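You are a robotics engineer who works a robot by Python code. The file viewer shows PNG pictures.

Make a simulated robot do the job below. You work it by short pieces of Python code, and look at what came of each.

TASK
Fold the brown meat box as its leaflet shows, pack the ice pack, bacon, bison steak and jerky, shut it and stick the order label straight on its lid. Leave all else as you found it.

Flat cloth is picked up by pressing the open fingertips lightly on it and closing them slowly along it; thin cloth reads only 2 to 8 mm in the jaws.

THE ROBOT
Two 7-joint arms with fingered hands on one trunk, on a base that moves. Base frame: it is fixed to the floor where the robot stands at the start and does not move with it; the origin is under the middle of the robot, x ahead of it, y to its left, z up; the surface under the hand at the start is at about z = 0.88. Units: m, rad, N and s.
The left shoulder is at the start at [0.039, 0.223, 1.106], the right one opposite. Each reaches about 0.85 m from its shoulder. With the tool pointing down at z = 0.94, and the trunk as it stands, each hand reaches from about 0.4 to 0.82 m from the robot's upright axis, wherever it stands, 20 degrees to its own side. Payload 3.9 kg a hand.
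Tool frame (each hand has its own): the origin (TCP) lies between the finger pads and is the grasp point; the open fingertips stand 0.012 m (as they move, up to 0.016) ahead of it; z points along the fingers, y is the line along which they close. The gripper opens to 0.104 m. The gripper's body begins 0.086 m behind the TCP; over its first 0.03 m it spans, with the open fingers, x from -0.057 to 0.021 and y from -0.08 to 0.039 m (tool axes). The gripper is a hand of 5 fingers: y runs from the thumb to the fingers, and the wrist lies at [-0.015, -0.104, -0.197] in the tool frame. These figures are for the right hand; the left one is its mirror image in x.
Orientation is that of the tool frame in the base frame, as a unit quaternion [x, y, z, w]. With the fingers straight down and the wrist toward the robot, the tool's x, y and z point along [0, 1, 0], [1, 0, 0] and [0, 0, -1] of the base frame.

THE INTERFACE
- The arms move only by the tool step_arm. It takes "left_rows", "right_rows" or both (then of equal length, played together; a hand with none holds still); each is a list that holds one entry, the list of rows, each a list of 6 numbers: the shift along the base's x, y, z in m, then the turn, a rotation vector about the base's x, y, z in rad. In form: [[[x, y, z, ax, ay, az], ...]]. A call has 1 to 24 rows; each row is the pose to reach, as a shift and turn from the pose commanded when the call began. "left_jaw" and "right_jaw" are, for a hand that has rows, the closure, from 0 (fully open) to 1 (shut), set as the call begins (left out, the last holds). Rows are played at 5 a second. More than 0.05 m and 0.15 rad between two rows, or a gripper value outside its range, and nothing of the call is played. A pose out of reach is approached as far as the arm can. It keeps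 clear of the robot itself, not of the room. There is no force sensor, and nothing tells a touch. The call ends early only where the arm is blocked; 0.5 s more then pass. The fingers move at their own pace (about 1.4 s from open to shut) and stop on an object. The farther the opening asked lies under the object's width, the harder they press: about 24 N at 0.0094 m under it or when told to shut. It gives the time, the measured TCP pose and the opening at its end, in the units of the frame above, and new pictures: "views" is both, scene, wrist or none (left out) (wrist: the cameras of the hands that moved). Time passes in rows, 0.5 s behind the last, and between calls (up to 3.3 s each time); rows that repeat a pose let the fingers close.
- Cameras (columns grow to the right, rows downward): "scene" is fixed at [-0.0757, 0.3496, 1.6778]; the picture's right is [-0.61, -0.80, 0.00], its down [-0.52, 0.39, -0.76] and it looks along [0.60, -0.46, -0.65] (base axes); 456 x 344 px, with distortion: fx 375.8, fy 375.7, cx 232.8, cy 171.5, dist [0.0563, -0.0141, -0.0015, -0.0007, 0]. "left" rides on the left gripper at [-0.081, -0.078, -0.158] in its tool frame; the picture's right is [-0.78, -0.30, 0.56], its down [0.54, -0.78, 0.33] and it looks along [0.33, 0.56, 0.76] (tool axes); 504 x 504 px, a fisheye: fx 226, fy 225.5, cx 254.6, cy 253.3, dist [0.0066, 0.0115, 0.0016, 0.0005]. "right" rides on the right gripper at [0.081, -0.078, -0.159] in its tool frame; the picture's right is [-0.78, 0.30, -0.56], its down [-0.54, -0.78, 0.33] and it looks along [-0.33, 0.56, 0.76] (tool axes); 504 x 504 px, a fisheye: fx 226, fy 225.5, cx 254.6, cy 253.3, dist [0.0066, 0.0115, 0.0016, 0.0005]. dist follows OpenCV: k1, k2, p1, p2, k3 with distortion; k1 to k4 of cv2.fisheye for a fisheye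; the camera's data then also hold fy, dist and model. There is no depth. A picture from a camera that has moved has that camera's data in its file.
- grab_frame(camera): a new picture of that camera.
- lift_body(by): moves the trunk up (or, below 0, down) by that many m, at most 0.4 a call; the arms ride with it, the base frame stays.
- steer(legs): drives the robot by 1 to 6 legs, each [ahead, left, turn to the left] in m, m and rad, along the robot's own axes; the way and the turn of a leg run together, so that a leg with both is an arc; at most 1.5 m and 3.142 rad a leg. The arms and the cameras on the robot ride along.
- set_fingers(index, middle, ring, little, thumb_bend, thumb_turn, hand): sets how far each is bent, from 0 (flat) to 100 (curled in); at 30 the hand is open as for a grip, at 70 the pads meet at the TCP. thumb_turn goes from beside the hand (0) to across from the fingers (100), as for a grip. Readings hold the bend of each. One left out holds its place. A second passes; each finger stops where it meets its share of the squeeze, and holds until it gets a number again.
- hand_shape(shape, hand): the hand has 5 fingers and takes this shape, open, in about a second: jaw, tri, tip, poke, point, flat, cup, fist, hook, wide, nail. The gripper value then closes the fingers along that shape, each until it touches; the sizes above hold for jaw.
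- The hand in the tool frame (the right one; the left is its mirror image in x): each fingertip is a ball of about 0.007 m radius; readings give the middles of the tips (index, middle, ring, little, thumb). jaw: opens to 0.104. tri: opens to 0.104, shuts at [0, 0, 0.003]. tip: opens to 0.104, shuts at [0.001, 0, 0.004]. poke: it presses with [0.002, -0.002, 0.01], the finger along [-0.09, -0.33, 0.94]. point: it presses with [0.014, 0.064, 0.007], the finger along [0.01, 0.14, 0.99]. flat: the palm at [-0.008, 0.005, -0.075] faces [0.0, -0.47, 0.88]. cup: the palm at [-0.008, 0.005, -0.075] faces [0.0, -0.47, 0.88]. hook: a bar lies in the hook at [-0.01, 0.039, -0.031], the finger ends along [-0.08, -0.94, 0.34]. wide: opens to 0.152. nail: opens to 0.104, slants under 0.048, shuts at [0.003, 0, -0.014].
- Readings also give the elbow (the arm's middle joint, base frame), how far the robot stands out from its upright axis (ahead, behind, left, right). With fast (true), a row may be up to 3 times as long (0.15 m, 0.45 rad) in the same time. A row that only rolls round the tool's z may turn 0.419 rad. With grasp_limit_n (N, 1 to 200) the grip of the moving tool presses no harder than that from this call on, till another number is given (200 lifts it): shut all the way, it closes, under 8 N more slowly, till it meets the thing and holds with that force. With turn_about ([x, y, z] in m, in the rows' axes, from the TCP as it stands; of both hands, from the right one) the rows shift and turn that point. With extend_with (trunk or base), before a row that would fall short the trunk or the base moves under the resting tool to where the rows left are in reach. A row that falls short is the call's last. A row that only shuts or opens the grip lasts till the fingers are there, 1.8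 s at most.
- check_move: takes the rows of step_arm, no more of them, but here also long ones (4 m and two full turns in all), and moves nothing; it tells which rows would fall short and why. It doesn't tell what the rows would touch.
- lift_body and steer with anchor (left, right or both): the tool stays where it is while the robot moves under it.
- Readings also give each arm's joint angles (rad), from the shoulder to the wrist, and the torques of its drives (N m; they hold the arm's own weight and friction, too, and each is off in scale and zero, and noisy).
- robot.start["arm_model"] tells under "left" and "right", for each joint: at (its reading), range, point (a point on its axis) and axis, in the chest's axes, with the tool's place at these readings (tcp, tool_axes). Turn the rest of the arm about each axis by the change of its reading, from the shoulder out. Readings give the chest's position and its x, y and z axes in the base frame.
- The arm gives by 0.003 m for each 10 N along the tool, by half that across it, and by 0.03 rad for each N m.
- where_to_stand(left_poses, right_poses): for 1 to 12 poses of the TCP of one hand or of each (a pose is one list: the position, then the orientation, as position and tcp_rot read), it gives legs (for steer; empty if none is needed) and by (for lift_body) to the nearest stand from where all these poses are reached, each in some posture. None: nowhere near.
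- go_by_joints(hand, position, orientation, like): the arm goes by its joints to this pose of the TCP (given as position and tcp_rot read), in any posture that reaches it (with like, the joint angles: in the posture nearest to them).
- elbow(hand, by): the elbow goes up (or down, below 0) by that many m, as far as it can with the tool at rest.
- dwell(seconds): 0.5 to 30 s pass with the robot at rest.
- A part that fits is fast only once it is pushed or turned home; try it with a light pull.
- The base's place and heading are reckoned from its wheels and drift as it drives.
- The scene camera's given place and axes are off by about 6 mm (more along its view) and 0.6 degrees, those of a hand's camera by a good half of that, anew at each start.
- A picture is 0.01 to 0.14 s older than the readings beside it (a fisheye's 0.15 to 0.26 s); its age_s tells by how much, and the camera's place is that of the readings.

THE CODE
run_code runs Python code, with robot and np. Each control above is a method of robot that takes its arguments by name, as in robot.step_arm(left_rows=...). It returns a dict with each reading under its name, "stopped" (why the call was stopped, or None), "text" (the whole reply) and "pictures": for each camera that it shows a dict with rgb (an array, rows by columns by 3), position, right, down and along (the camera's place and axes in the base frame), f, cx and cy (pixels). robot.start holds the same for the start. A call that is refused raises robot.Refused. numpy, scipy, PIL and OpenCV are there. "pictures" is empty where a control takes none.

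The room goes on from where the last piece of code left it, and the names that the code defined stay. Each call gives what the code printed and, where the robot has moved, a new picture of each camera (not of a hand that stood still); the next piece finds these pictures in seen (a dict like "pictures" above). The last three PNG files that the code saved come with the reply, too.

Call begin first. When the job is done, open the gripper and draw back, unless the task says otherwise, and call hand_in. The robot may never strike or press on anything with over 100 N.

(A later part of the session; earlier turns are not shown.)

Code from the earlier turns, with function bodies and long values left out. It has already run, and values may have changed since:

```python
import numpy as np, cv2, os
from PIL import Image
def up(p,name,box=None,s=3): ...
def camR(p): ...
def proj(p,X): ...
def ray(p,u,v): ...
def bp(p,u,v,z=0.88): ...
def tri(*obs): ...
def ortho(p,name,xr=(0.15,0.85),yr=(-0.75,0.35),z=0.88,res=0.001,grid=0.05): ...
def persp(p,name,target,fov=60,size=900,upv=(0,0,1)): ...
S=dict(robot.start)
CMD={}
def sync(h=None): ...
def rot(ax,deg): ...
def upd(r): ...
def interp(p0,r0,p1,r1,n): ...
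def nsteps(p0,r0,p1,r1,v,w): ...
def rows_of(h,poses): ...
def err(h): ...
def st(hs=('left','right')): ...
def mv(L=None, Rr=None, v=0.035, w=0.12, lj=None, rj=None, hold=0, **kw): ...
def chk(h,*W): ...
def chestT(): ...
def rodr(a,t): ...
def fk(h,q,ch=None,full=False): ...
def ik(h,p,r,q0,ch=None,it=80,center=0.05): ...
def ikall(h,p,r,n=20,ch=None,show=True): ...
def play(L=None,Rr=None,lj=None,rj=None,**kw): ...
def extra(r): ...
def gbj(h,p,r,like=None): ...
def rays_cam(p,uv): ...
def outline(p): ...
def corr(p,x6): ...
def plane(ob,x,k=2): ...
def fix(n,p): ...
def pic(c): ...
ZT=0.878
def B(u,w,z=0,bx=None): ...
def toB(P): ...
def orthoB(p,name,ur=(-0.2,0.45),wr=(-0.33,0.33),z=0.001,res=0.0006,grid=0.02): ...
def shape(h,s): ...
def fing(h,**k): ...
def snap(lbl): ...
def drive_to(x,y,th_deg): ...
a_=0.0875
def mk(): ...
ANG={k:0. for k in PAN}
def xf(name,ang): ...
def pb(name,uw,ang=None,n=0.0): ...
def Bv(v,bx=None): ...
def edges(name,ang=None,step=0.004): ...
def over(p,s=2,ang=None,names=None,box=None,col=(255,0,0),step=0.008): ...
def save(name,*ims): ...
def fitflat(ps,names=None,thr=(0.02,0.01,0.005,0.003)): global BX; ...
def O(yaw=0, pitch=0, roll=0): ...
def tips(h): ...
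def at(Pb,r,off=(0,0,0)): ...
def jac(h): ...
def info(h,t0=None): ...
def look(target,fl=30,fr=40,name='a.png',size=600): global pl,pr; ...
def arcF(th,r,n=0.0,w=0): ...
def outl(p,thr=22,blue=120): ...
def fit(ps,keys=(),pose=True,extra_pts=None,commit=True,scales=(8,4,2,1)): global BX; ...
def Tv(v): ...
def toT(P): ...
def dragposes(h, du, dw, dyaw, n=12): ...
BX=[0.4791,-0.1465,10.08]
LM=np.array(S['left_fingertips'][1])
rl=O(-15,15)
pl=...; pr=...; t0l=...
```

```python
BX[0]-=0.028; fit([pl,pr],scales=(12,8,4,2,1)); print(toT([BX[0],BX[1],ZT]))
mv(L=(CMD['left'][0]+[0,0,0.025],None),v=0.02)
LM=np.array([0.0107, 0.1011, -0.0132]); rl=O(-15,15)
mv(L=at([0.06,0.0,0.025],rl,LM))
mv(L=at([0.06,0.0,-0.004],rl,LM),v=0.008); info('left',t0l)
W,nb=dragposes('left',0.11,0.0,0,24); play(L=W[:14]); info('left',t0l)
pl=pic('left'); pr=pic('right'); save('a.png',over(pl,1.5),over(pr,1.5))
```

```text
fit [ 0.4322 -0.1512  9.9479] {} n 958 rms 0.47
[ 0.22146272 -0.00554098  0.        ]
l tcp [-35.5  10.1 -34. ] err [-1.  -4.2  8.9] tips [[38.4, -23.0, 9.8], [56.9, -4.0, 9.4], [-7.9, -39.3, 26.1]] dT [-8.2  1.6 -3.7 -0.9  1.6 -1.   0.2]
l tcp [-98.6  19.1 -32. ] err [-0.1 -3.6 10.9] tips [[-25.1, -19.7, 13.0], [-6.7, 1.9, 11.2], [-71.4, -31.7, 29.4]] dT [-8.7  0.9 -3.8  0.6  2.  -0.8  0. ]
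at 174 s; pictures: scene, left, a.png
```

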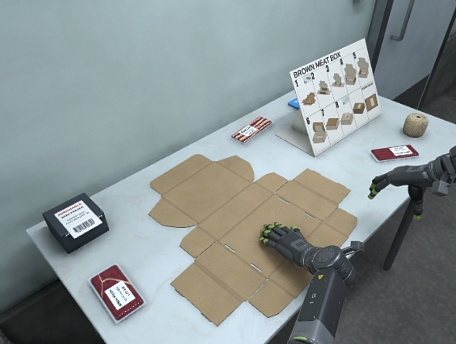

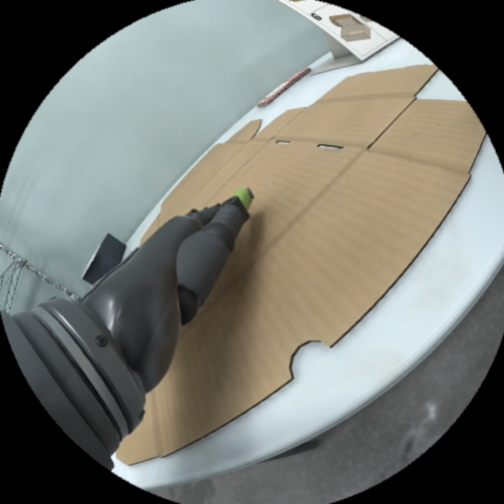

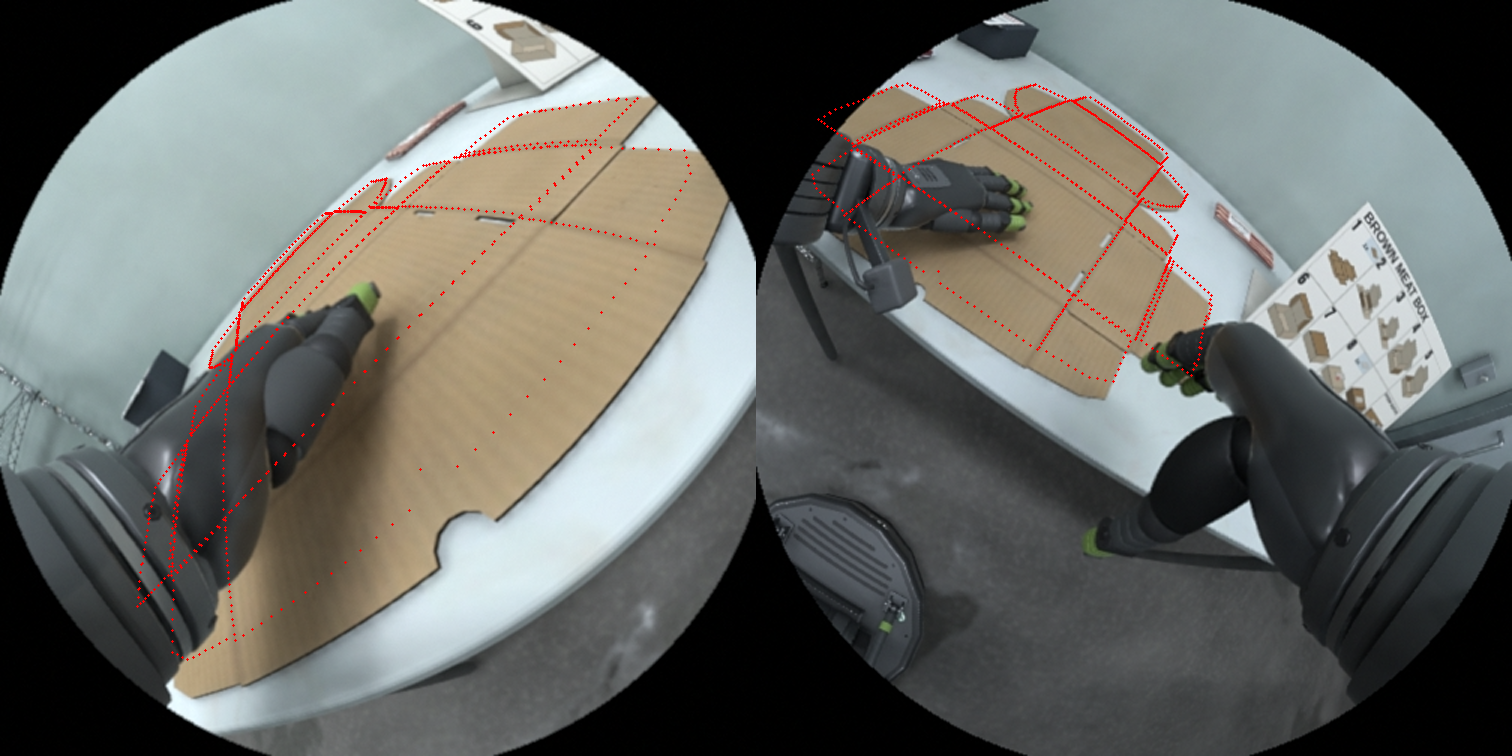

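```python
BX[0]-=0.026; fit([pl,pr],scales=(12,8,4,2,1)); print(toT([BX[0],BX[1],ZT]))
for k in range(2):
    mv(L=(CMD['left'][0]+[0,0,0.03],None),v=0.02)
    rl=O(-15,15)
    mv(L=at([0.075,0.0,0.025],rl,LM))
    mv(L=at([0.075,0.0,0.002],rl,LM),v=0.008)
    d=Tv([-0.07,0,0])-Tv([0,0,0])
    mv(L=(CMD['left'][0]+d,None),v=0.005 if k==0 else 0.012); info('left',t0l)
    pl=pic('left'); pr=pic('right'); BX[0]-=0.03; BX[1]-=0.003; fit([pl,pr],scales=(12,8,4,2,1)); print(toT([BX[0],BX[1],ZT]))
save('a.png',over(pl,1.5),over(pr,1.5))
```

```text
fit [ 0.4083 -0.1532 10.0942] {} n 969 rms 0.47
[ 0.19750382 -0.00488239  0.        ]
l tcp [-89.5  17.5 -29.4] err [-0.6 -1.3  7.5] tips [[-13.9, -19.9, 15.3], [3.7, 3.4, 12.4], [-60.3, -32.1, 31.6]] dT [-7.1  0.8 -2.5  0.9  1.4 -0.7  0.1]
fit [ 0.3705 -0.1594 11.9437] {} n 677 rms 0.51
[ 0.15915761 -0.00692314  0.        ]
l tcp [-89.8  17.4 -27.9] err [-0.6 -3.8  9. ] tips [[-14.4, -20.1, 17.1], [3.2, 3.3, 14.1], [-60.6, -31.8, 31.5]] dT [-7.9  0.1 -3.1  0.8  1.6 -0.7  0.1]
fit [ 0.3138 -0.1691 14.5502] {} n 598 rms 0.4
[ 0.1017587  -0.01028312  0.        ]
at 188 s; pictures: scene, left, a.png
```

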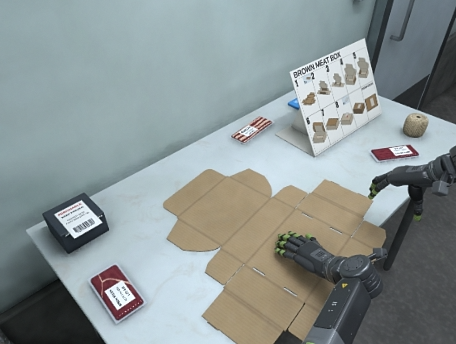

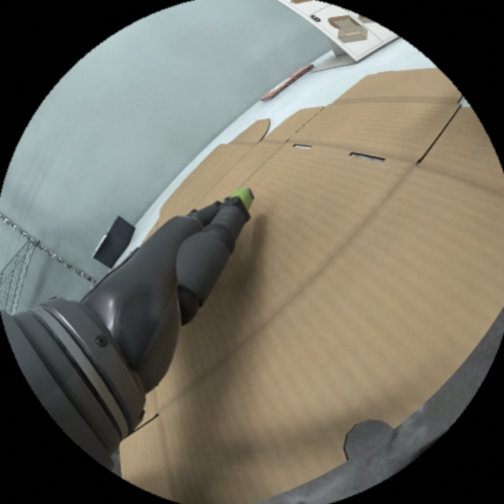

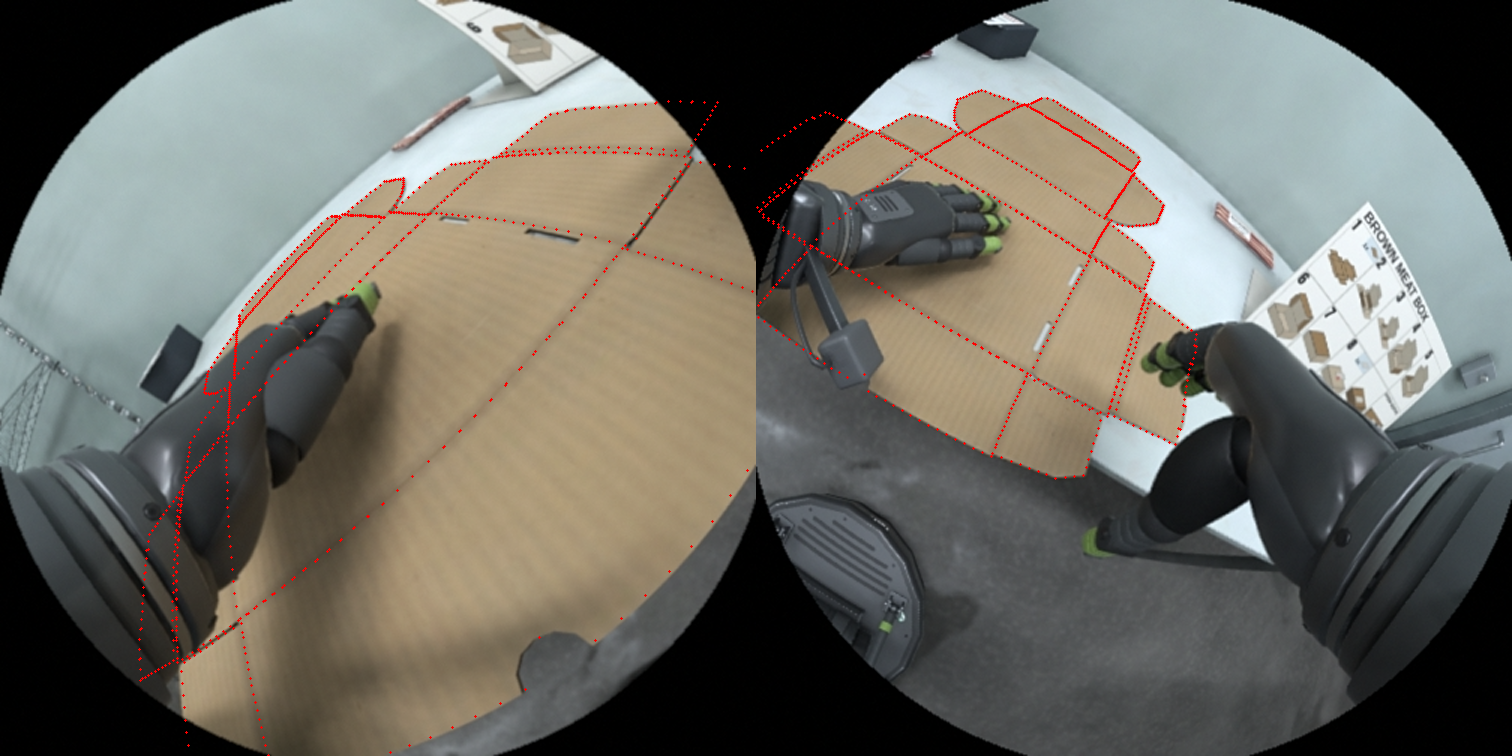

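```python
mv(L=(CMD['left'][0]+[0,0,0.07],None),v=0.025)
shape('left','jaw')
rl=O(-80)
mv(L=at([0.035,0.06,0.05],rl),lj=0.3,hold=2)
shape('right','nail'); mv(Rr=(None,None),rj=0.6,hold=5); fing('right',index=5)
TH=np.array(S['right_fingertips'][4]); print(S['right_fingertips'])
pl=pic('left'); pr=pic('right'); fit([pl,pr])
t0l=np.array(S['left_joint torques'])
mv(L=at([0.035,0.06,0.008],rl),v=0.01); info('left',t0l)
rr=O(10,10)
chk('right',at([-0.20,-0.05,0.05],rr,TH),at([-0.20,-0.05,-0.018],rr,TH),at([-0.158,-0.05,-0.018],rr,TH))
mv(Rr=[at([-0.205,-0.05,0.05],rr,TH)]); st()
```

```text
[[0.0087, 0.0523, -0.0081], [-0.0093, -0.0023, -0.0473], [-0.0254, -0.0066, -0.0545], [-0.0362, -0.0077, -0.0616], [0.0008, -0.0295, -0.014]]
fit [ 0.3123 -0.1691 14.5196] {} n 592 rms 0.39
l tcp [31.6 57.7 16.8] err [-2.7 -3.1  8.8] tips [[32.9, 14.2, 13.3], [49.7, 18.6, 13.6], [24.3, 102.0, 13.5]] dT [-4.9  0.6 -3.2 -0.8 -0.6 -0.6 -0.2]
every row is in reach
right fingertips at the last pose, as now bent (base frame): [[0.265, -0.204, 0.877], [0.194, -0.258, 0.897], [0.196, -0.275, 0.905], [0.198, -0.285, 0.911], [0.172, -0.257, 0.861]]
left [0.3294, -0.1047, 0.8946] err [-1.8 -2.4  8.6] [-0.1 -0.5  0.2] open 0.0714 q [1.51, 0.42, -1.32, 1.13, 1.73, -1.13, -0.65] el [0.0328, 0.1406, 1.0643]
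right [0.1546, -0.2554, 0.9194] err [-0.8  1.2  0.1] [0.4 0.  0.1] open 0.1065 q [1.49, 0.74, -1.43, 2.39, 0.7, -1.47, 1.33] el [0.0727, -0.6266, 1.062]
at 203 s; pictures: scene, right, left
```

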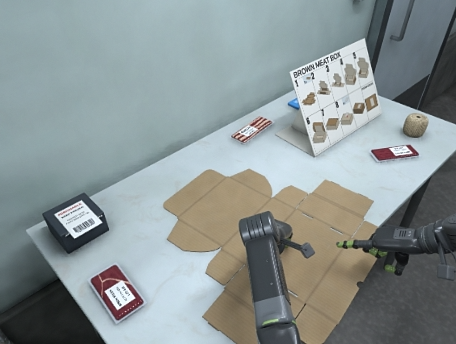

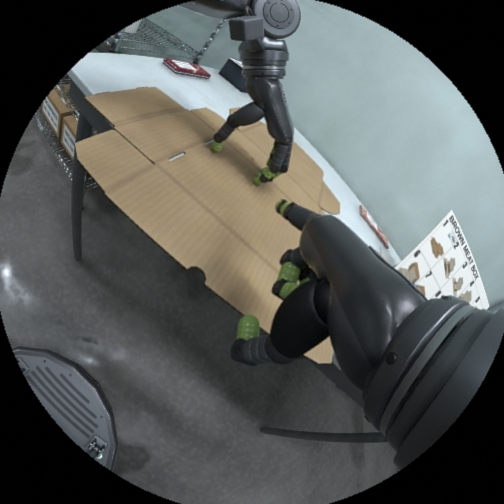

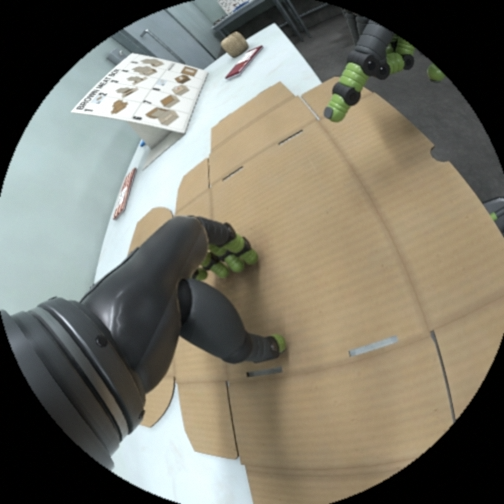

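```python
def arcF(th,r,n=0.0,w=0):
    t=np.radians(th); return np.array([-a_-r*np.cos(t)-n*np.sin(t), w, 0.001+r*np.sin(t)-n*np.cos(t)])
wF=-0.075; rr=O(0,27)
ok=mv(Rr=[at([-0.205,wF,0.03],rr,TH),at([-0.200,wF,-0.016],rr,TH),at([-0.160,wF,-0.016],rr,TH)],v=0.015); info('right')
if ok:
    W=[at(arcF(th,0.072-min(th,60)/60*0.008,0.012 if th<20 else 0.010,wF),O(0,27-th*0.25),TH) for th in range(0,101,10)]
    mv(Rr=W,v=0.013); info('right'); info('left')
pl=pic('left'); pr=pic('right'); save('a.png',over(pl,1.5,{'F':100}),over(pr,1.5,{'F':100}))
```

```text
STOPPED: None ['right hand out of reach, approached as far as the arm can: row 3 (row 3: joint 4 at its end (1 is at the shoulder); short by 0.004 m and 0.035 rad)']
r tcp [-172.3  -72.4   30.6] err [0. 0. 0.] tips [[-98.2, -61.4, 87.4], [-194.4, -82.2, 72.4], [-204.9, -72.2, 30.6]]
at 204 s; pictures: scene, right, a.png
```

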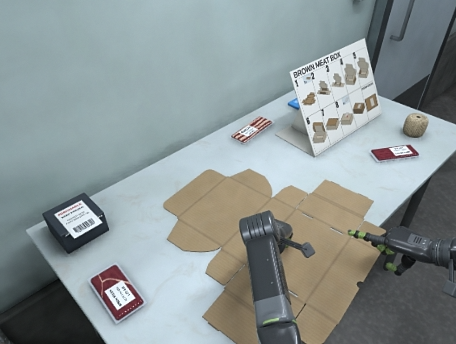

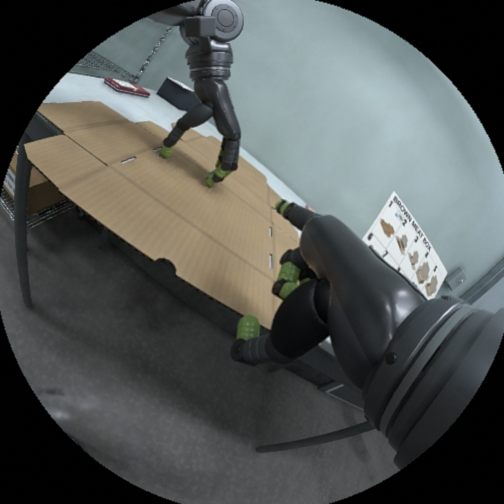

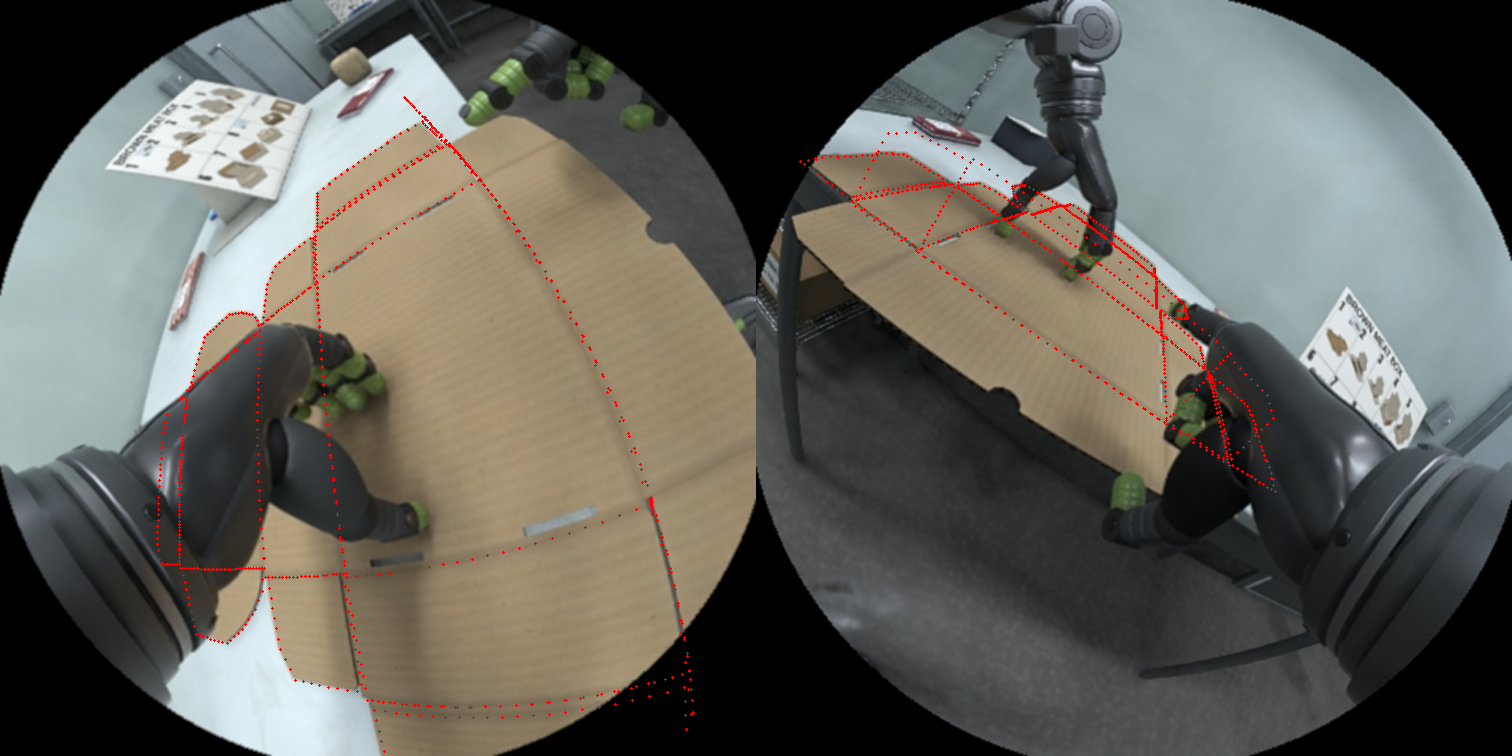

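```python
cl=CMD['left']
r=upd(robot.lift_body(by=0.08,anchor='left')); print(r['stopped'],extra(r)); sync('right'); st(); info('left',t0l); print(S['chest position'],S['trunk travel left (down, up)'])
rr=O(12,25)
chk('right',at([-0.205,wF,0.03],rr,TH),at([-0.200,wF,-0.016],rr,TH),at([-0.160,wF,-0.016],rr,TH));
```

```text
None []
left [0.331, -0.1052, 0.8946] err [-0.2 -2.9  8.6] [ 0.1 -0.4  0. ] open 0.0728 q [1.34, 0.32, -1.36, 0.91, 1.76, -1.04, -0.83] el [0.0169, 0.1107, 1.115]
right [0.1646, -0.2827, 0.9893] err [0. 0. 0.] [0. 0. 0.] open 0.1065 q [0.67, 0.61, -0.89, 2.44, 0.06, -1.59, 0.96] el [-0.0271, -0.6097, 0.9772]
l tcp [34.1 57.2 16.6] err [-0.2 -2.9  8.6] tips [[35.6, 13.6, 12.2], [51.5, 17.7, 12.6], [27.2, 100.7, 14.1]] dT [-5.4  1.1 -3.9 -0.4 -0.6 -0.5 -0.1]
[-0.2905, -0.2392, 1.1903] [-0.307, 0.085]
every row is in reach
right fingertips at the last pose, as now bent (base frame): [[0.268, -0.225, 0.919], [0.189, -0.285, 0.904], [0.19, -0.303, 0.909], [0.191, -0.314, 0.915], [0.176, -0.281, 0.864]]
at 206 s; pictures: scene, right
```

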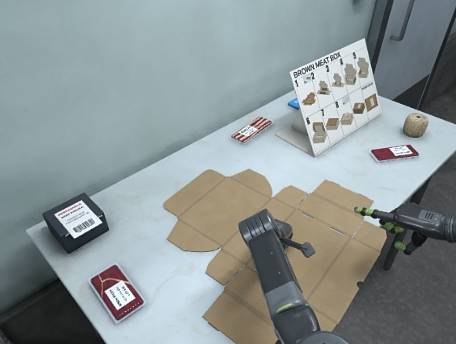

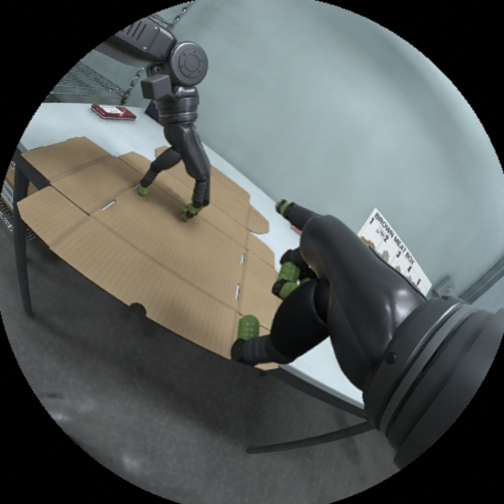

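```python
ok=mv(Rr=[at([-0.205,wF,0.03],rr,TH),at([-0.200,wF,-0.016],rr,TH),at([-0.160,wF,-0.016],rr,TH)],v=0.02); info('right')
if ok:
    W=[at(arcF(th,0.072-min(th,60)/60*0.008,0.012 if th<20 else 0.010,wF),O(12-th*0.12,25-th*0.22),TH) for th in range(0,101,10)]
    mv(Rr=W,v=0.014); info('right'); info('left')
pl=pic('left'); pr=pic('right'); save('a.png',over(pl,1.5,{'F':100}),over(pr,1.5,{'F':100}))
```

```text
r tcp [-128.5  -68.   -16.3] err [-0.8  0.8 -0.1] tips [[-57.4, -43.5, 40.1], [-148.2, -81.6, 25.6], [-160.6, -73.8, -16.1]]
r tcp [-56.6 -76.2  52.1] err [-0.5 -0.5 -1.2] tips [[33.6, -64.9, 75.4], [-61.2, -85.5, 99.2], [-87.4, -76.6, 65.5]]
l tcp [35.5 58.1 17.8] err [ 0.9 -1.7  9.8] tips [[37.1, 14.5, 13.5], [54.6, 17.3, 13.9], [29.2, 101.2, 14.5]]
at 211 s; pictures: scene, right, a.png
```

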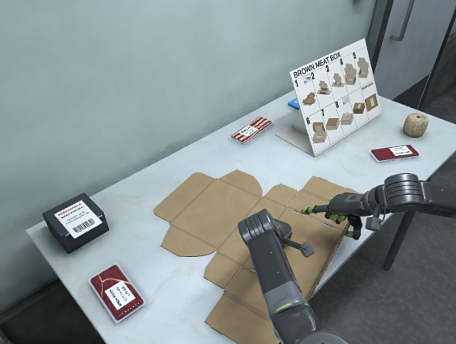

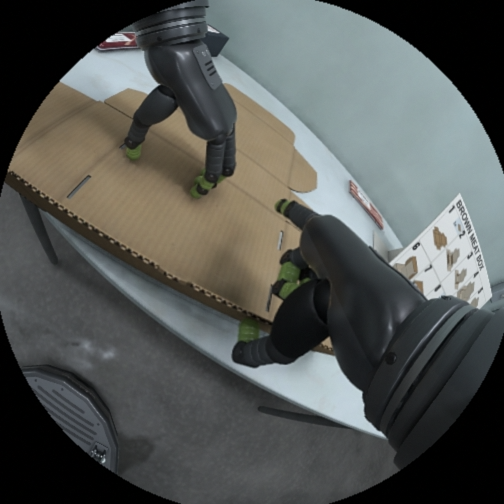

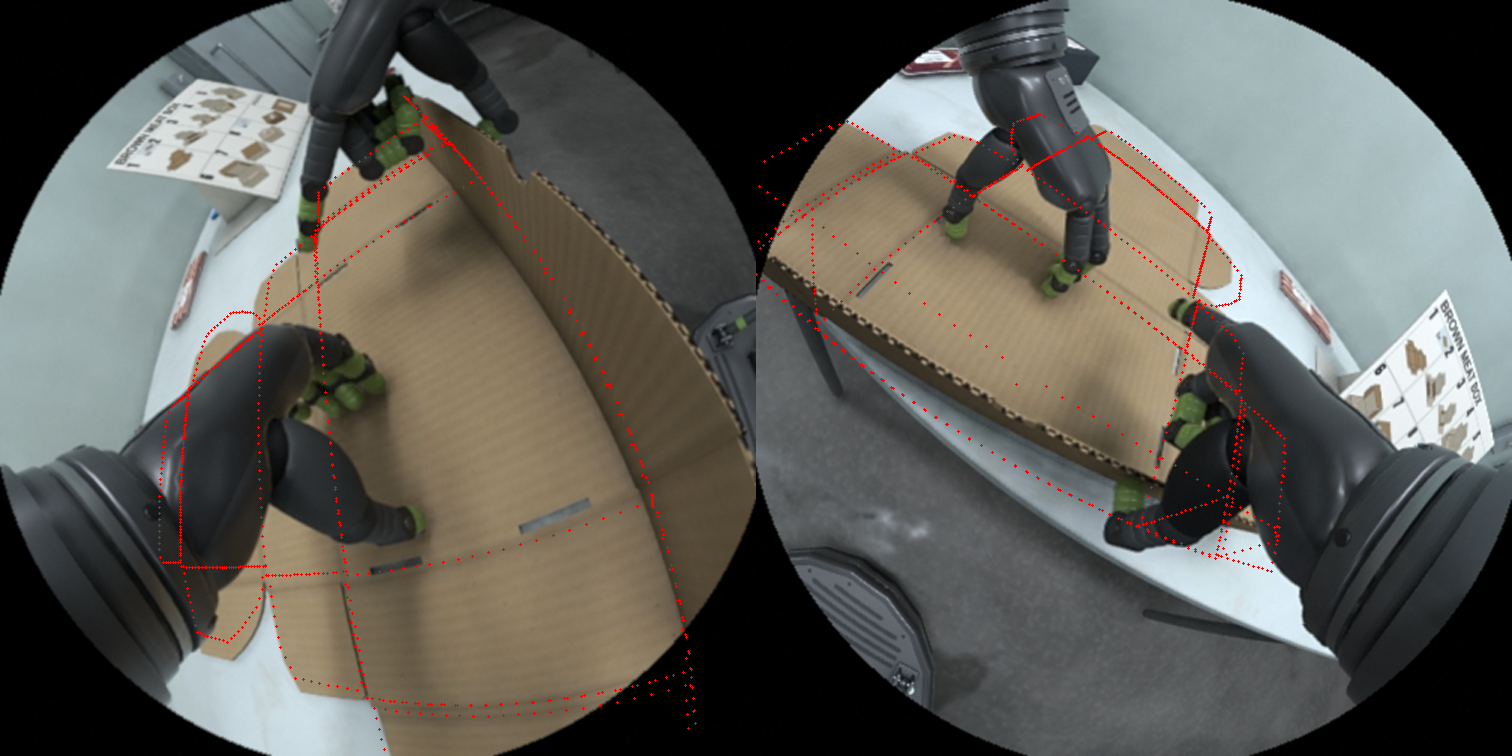

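```python
ANG['F']=75; BX[2]+=5; BX[0]+=0.006
fit([pl,pr],['F'],scales=(12,8,4,2,1))
i1=over(pl,1.3); 
mv(Rr=at(arcF(25,0.066,0.010,wF),O(8,18),TH),v=0.015); info('right')
pl=pic('left'); pr=pic('right'); ANG['F']=45;  fit([pl,pr],['F'],scales=(12,8,4,2,1)); save('a.png',i1,over(pl,1.3),over(pr,1.3))
```

```text
fit [ 0.3223 -0.1662 18.448 ] {'F': 80.3} n 436 rms 0.57
r tcp [-119.9  -70.    16.5] err [-0.9  1.   0.9] tips [[-41.2, -47.9, 62.6], [-137.0, -81.5, 59.7], [-151.9, -73.8, 21.5]]
fit [ 0.3282 -0.1679 19.9331] {'F': 25.6} n 523 rms 0.38
at 213 s; pictures: scene, right, a.png
```

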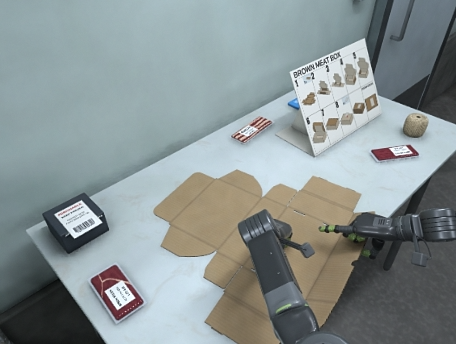

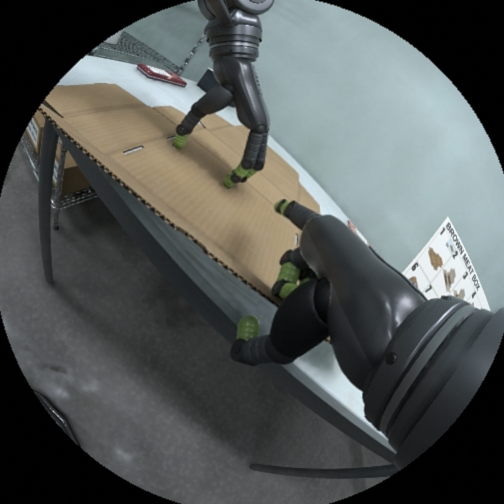

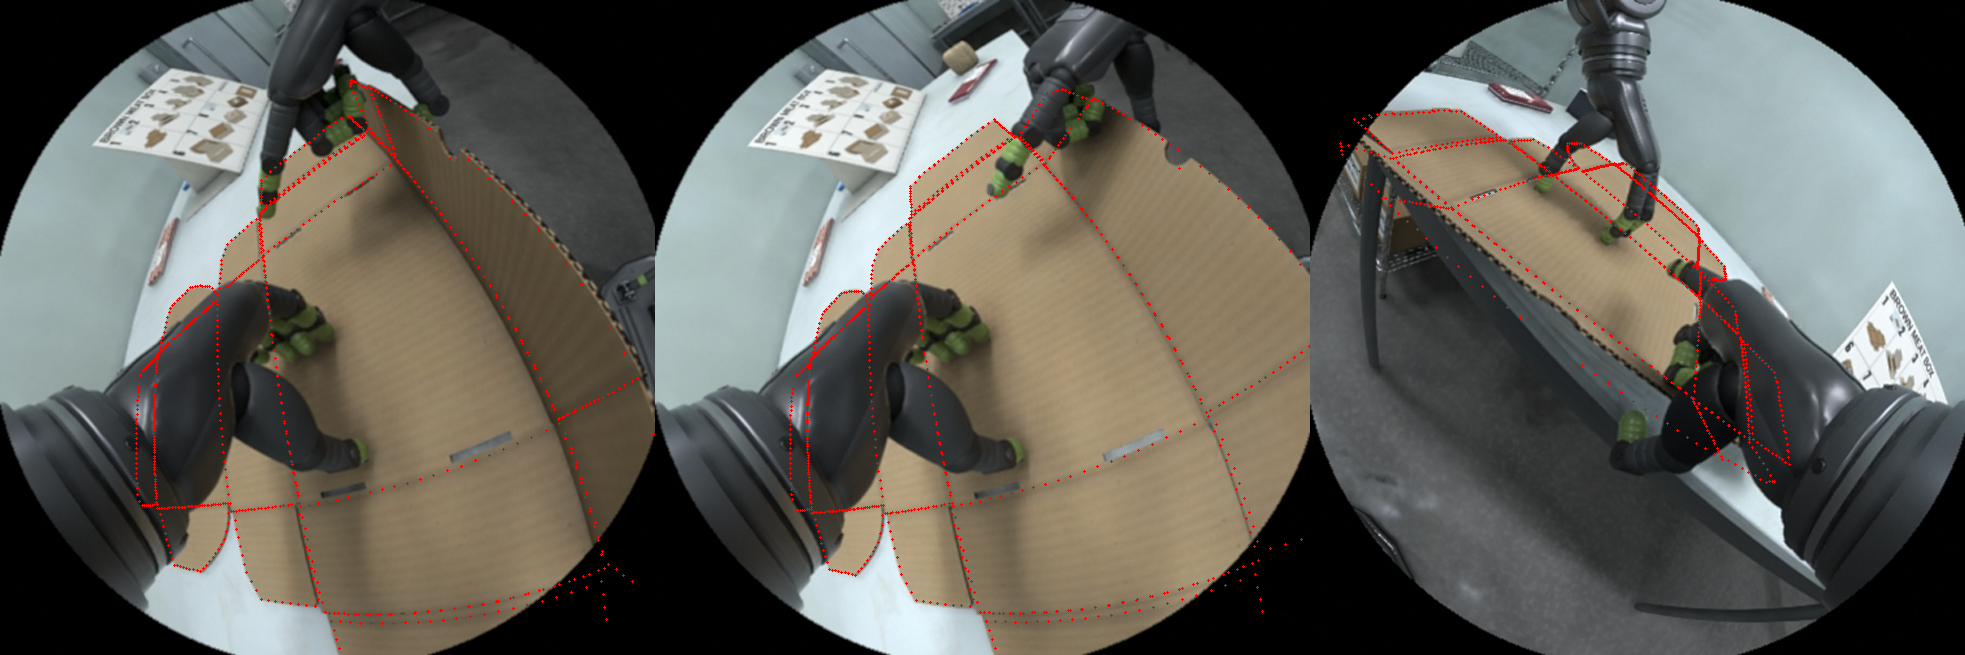

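```python
mv(Rr=[at([-0.215,wF,0.035],O(8,18),TH),at([-0.215,-0.10,0.10],O(8,5),TH)],v=0.02); robot.dwell(seconds=1)
pl=pic('left'); pr=pic('right'); fit([pl,pr],['F'],scales=(12,8,4,2,1)); save('a.png',over(pl,1.5),over(pr,1.5))
```

```text
fit [ 0.3281 -0.1679 19.9371] {'F': 34.9} n 573 rms 0.38
at 216 s; pictures: scene, right, a.png
```

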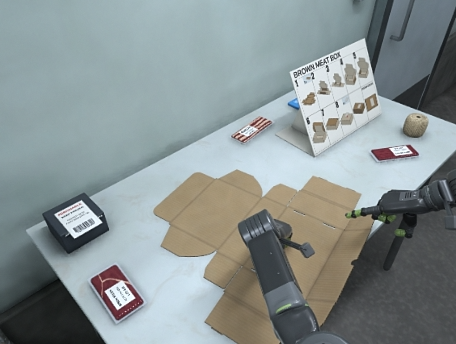

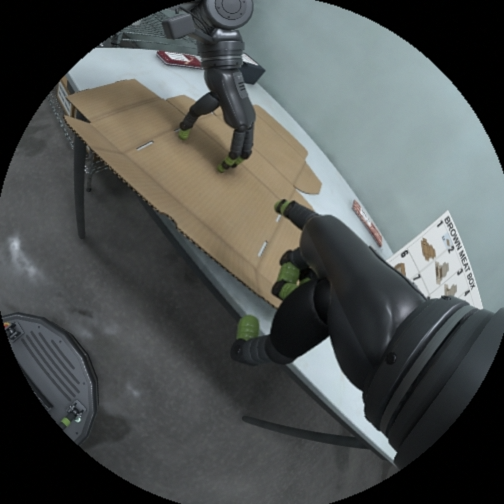

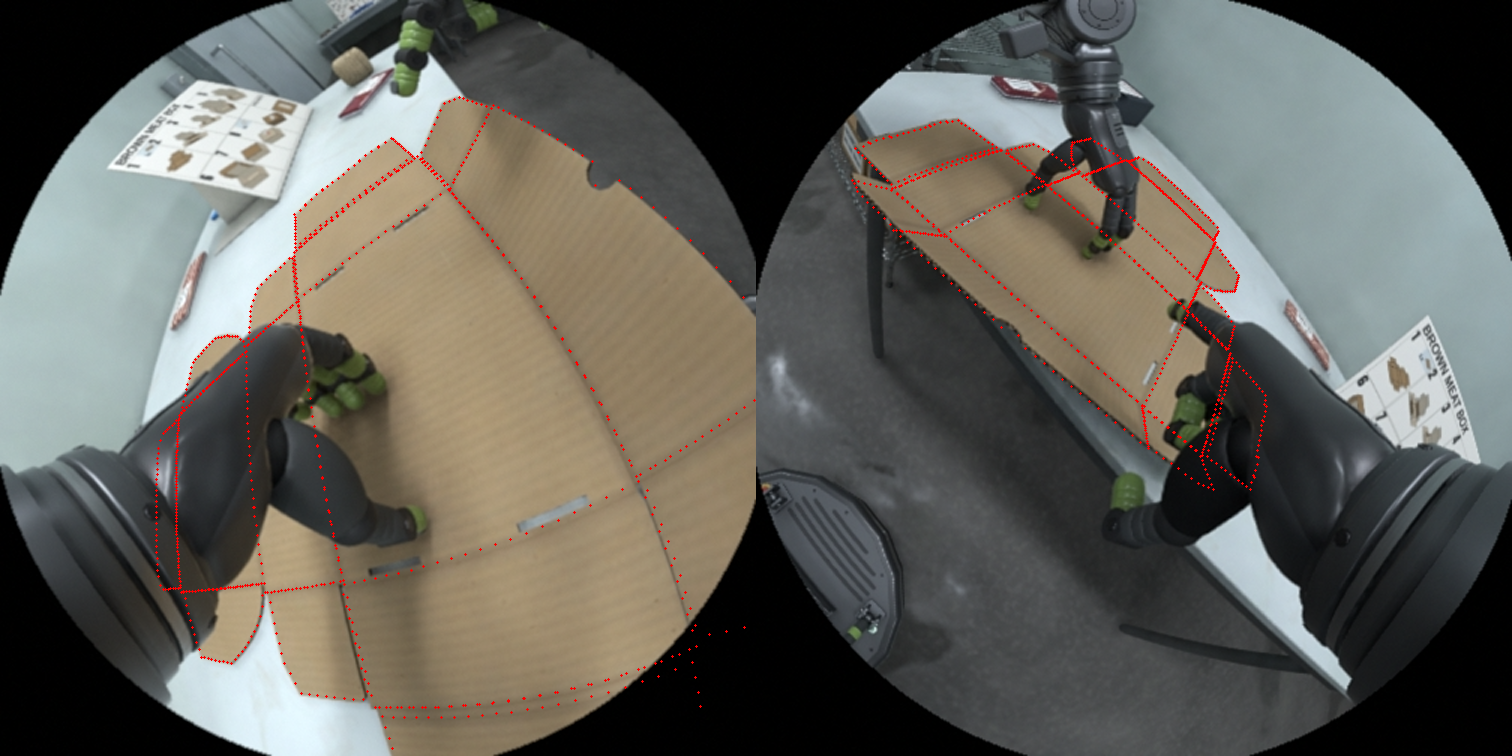

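```python
mv(L=(CMD['left'][0]+[0,0,0.04],None),v=0.02)
rl=O(-85)
ok=mv(L=at([0.04,0.025,0.04],rl),lj=0.0,hold=2); st(['left'])
t0l=np.array(S['left_joint torques'])
mv(L=at([0.04,0.025,0.002],rl),v=0.01); info('left',t0l)
fing('right',index=100); print(S['right_fingertips'])
wF=-0.04
ok=ok and mv(Rr=[at([-0.20,wF,0.07],O(5,10),TH),at([-0.19,wF,0.022],O(5,10),TH),at(arcF(30,0.066,0.011,wF),O(5,10),TH)],v=0.02); info('right')
if ok:
    W=[at(arcF(th,0.065,0.010,wF),O(5,10-max(0,th-40)*0.1),TH) for th in range(40,141,10)]
    mv(Rr=W,v=0.012); info('right'); info('left')
pl=pic('left'); pr=pic('right'); ANG['F']=135; fit([pl,pr],['F'],scales=(8,4,2,1)); save('a.png',over(pl,1.5),over(pr,1.5))
```

```text
left [0.3555, -0.1328, 0.9214] err [-1.7 -2.   3.4] [ 0.  -0.1  0.1] open 0.1036 q [1.4, 0.18, -1.32, 0.71, 1.75, -1.1, -0.87] el [0.0363, 0.0683, 1.1307]
l tcp [36.8 24.4 14.8] err [-2.8 -1.6 12.8] tips [[36.2, -34.2, 13.3], [52.6, -34.0, 14.1], [32.5, 83.3, 11.2]] dT [-8.3 -0.4 -4.1 -1.1 -1.1 -0.6 -0.1]
[[0.0069, 0.0076, 0.0063], [-0.0091, -0.0043, -0.0468], [-0.0254, -0.0066, -0.0545], [-0.0362, -0.0077, -0.0616], [0.0007, -0.0291, -0.0147]]
r tcp [-120.4  -36.7   16.9] err [-2.1  0.7  1.1] tips [[-116.6, -29.2, 13.9], [-132.6, -46.4, 63.2], [-151.7, -38.8, 26.1]]
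r tcp [-14.4 -36.8  42.4] err [-0.2  1.5  6. ] tips [[-12.8, -30.0, 38.2], [-19.4, -46.0, 90.1], [-43.6, -38.6, 56.9]]
l tcp [37.3 22.9 16.2] err [-1.8 -2.9 14.2] tips [[36.6, -35.8, 14.8], [53.8, -34.2, 13.6], [31.1, 80.1, 13.5]]
fit [ 0.3697 -0.1447 22.6861] {'F': 90.4} n 635 rms 0.61
at 228 s; pictures: scene, right, left, a.png
```

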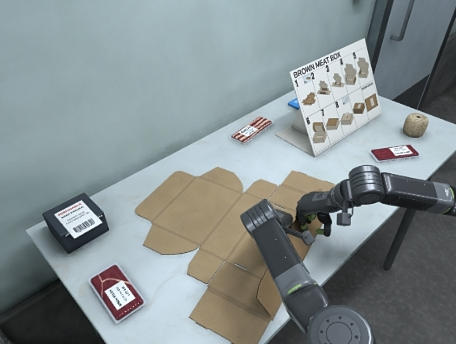

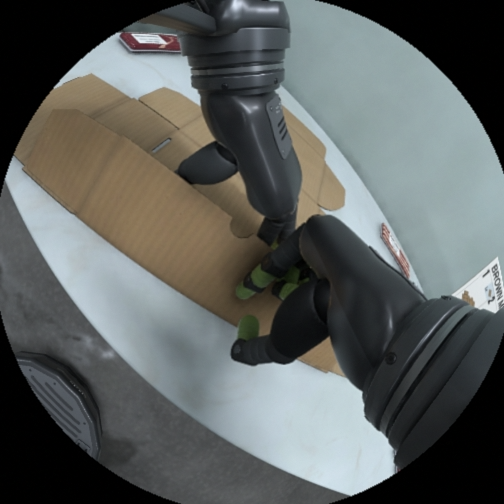

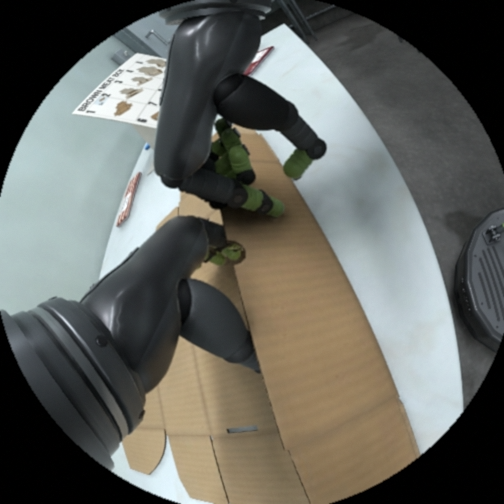

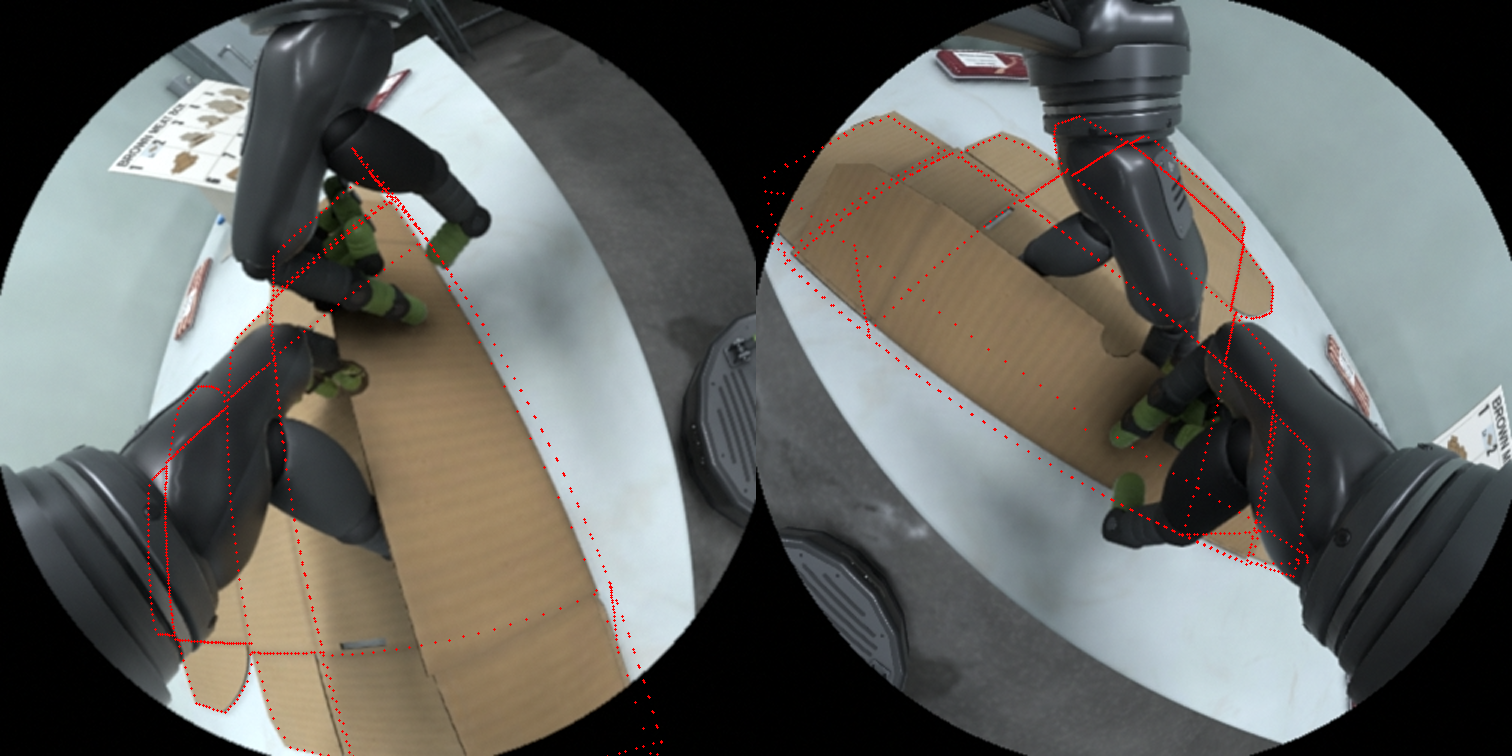

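```python
print(S['right_fingertips'],S['right_bend'])
ANG['F']=140
for f in (130,140,150):
    pass
i1=np.hstack([over(pl,1.3,{'F':135},['F','Fl','floor']),over(pr,1.3,{'F':135},['F','Fl','floor'])])
robot.dwell(seconds=2)
p,r=CMD['right']; d=Bv([-0.05,0,0.02])-Bv([0,0,0]); d2=Bv([-0.10,-0.02,0.07])-Bv([0,0,0])
mv(Rr=[(p+d,r),(p+d2,r)],v=0.012); robot.dwell(seconds=1)
pl=pic('left'); pr=pic('right'); ANG['F']=85; fit([pl,pr],['F'],scales=(8,4,2,1)); 
Image.fromarray(np.vstack([i1,np.hstack([over(pl,1.3),over(pr,1.3)])])).save('a.png')
```

```text
[[0.0066, 0.0022, 0.0042], [-0.0087, -0.0055, -0.0477], [-0.0254, -0.0066, -0.0545], [-0.0362, -0.0077, -0.0616], [0.0007, -0.0291, -0.0147]] [70.0, 93.0, 95.0, 96.0, 42.0, 100.0]
fit [ 0.3761 -0.1416 22.9348] {'F': 78.1} n 825 rms 0.42
at 236 s; pictures: scene, right, a.png
```

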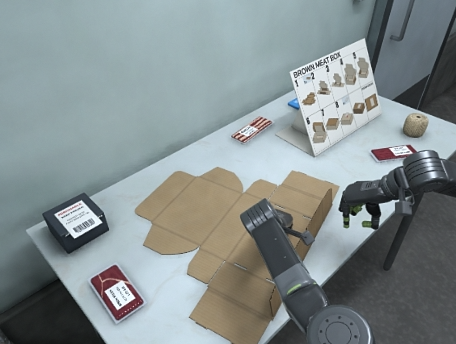

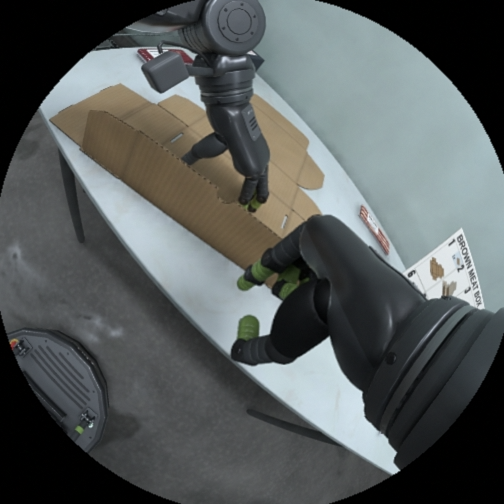

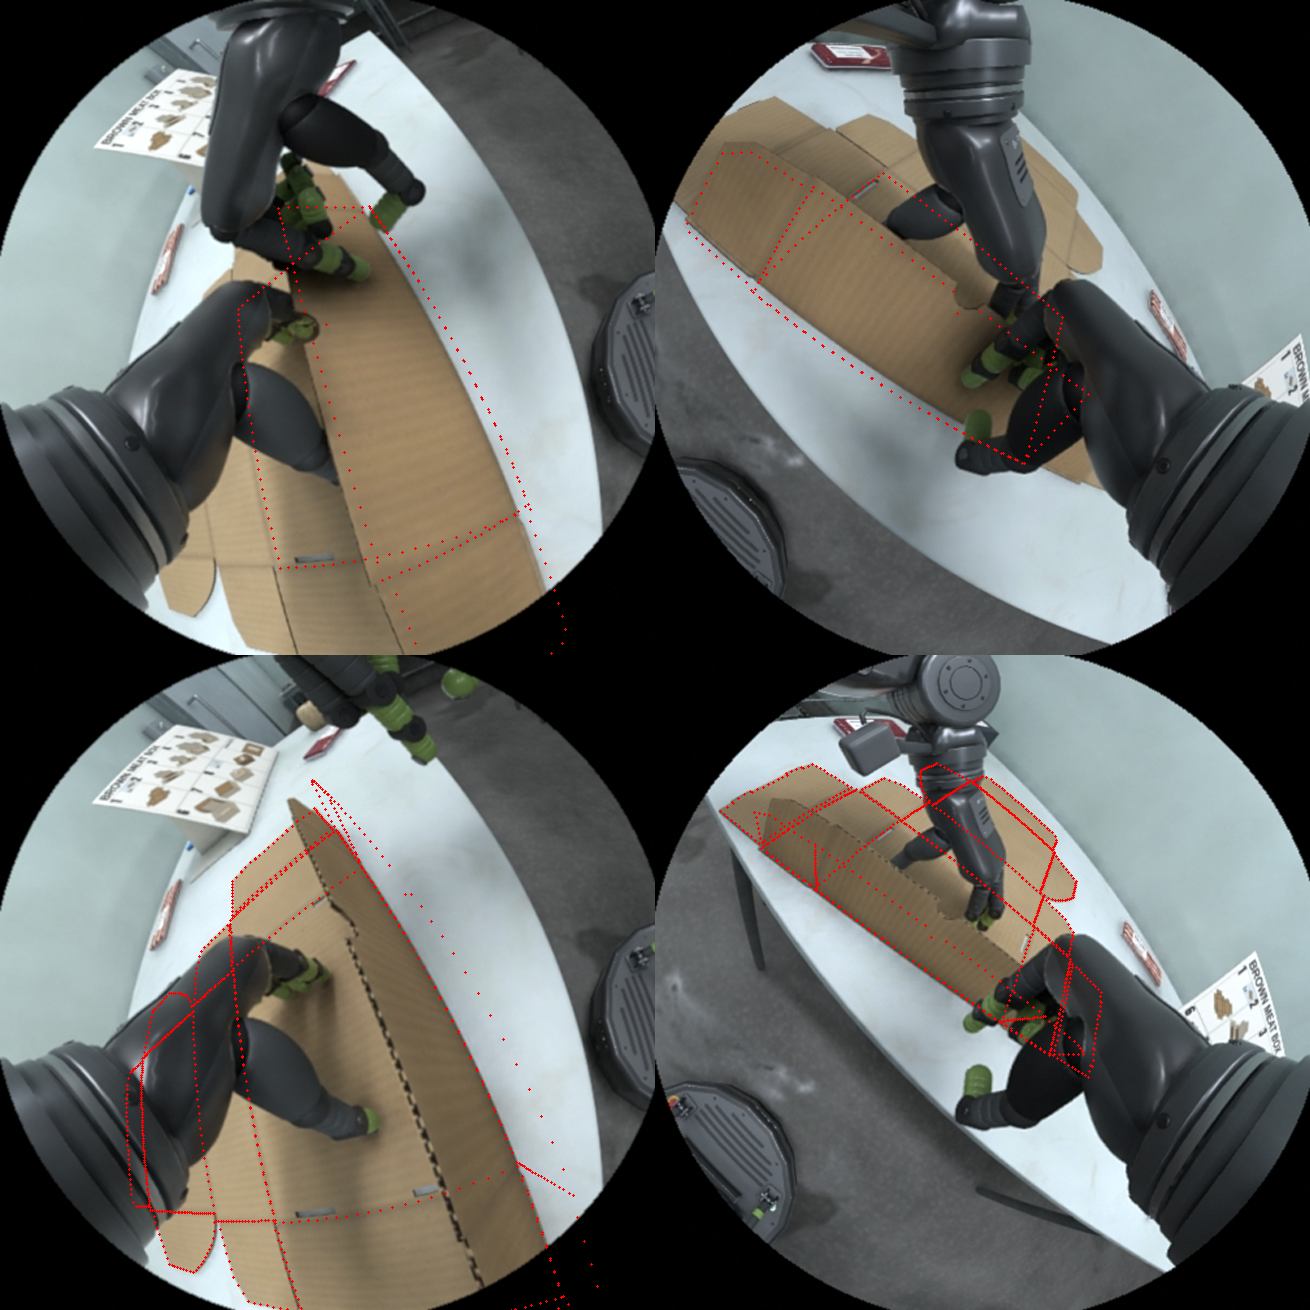

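```python
def grad(p):
    g=cv2.GaussianBlur(np.log(p['rgb'].astype(np.float32).mean(2)+10),(0,0),0.8)
    return cv2.Sobel(g,cv2.CV_32F,1,0)/8,cv2.Sobel(g,cv2.CV_32F,0,1)/8
def escore(ps,G,names,an,bx=None):
    M=Bv(np.vstack([edges(k,an,0.003) for k in names])+[0,0,0.001],bx); s=0
    for p,(gx,gy) in zip(ps,G):
        uv=proj(p,M).astype(np.float32); t=np.roll(uv,-1,0)-uv; t/=np.linalg.norm(t,axis=1)[:,None]+1e-9
        a=cv2.remap(gx,uv[None,:,0],uv[None,:,1],cv2.INTER_LINEAR)[0]; b=cv2.remap(gy,uv[None,:,0],uv[None,:,1],cv2.INTER_LINEAR)[0]
        s+=np.minimum(np.maximum(np.abs(-a*t[:,1]+b*t[:,0])-0.5*np.abs(a*t[:,0]+b*t[:,1]),0),0.06).mean()
    return s
def scan(ps,key,names=None,lo=0,hi=170,commit=True):
    G=[grad(p) for p in ps]; A=np.arange(lo,hi,1.0)
    sc=np.array([escore(ps,G,names or [key],{key:a}) for a in A]); sc=np.convolve(np.pad(sc,1,'edge'),[.25,.5,.25],'valid')
    pk=[i for i in range(1,len(A)-1) if sc[i]>=sc[i-1] and sc[i]>=sc[i+1]]; pk.sort(key=lambda i:-sc[i])
    print(key,[(A[i],round(sc[i]*1000,1)) for i in pk[:3]])
    if commit and pk: ANG[key]=float(A[pk[0]])
scan([pl,pr],'F',['F','Fl','Fr'],60,130); print(toT([BX[0],BX[1],ZT]))
mv(L=(CMD['left'][0]+[0,0,0.11],None),v=0.02)
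mv(L=at([0.0,0.16,0.16],O(-60)))
pl=pic('left'); pr=pic('right'); fit([pl,pr],scales=(4,2,1)); scan([pl,pr],'F',['F','Fl','Fr'],60,130); save('a.png',over(pl,1.5),over(pr,1.5))
```

```text
F [(np.float64(101.0), np.float64(60.3)), (np.float64(86.0), np.float64(56.9)), (np.float64(72.0), np.float64(38.9))]
[0.16674444 0.01011699 0.        ]
fit [ 0.3763 -0.1418 23.0439] {} n 908 rms 0.52
F [(np.float64(85.0), np.float64(75.1)), (np.float64(101.0), np.float64(71.8)), (np.float64(72.0), np.float64(46.4))]
at 241 s; pictures: scene, left, a.png
```

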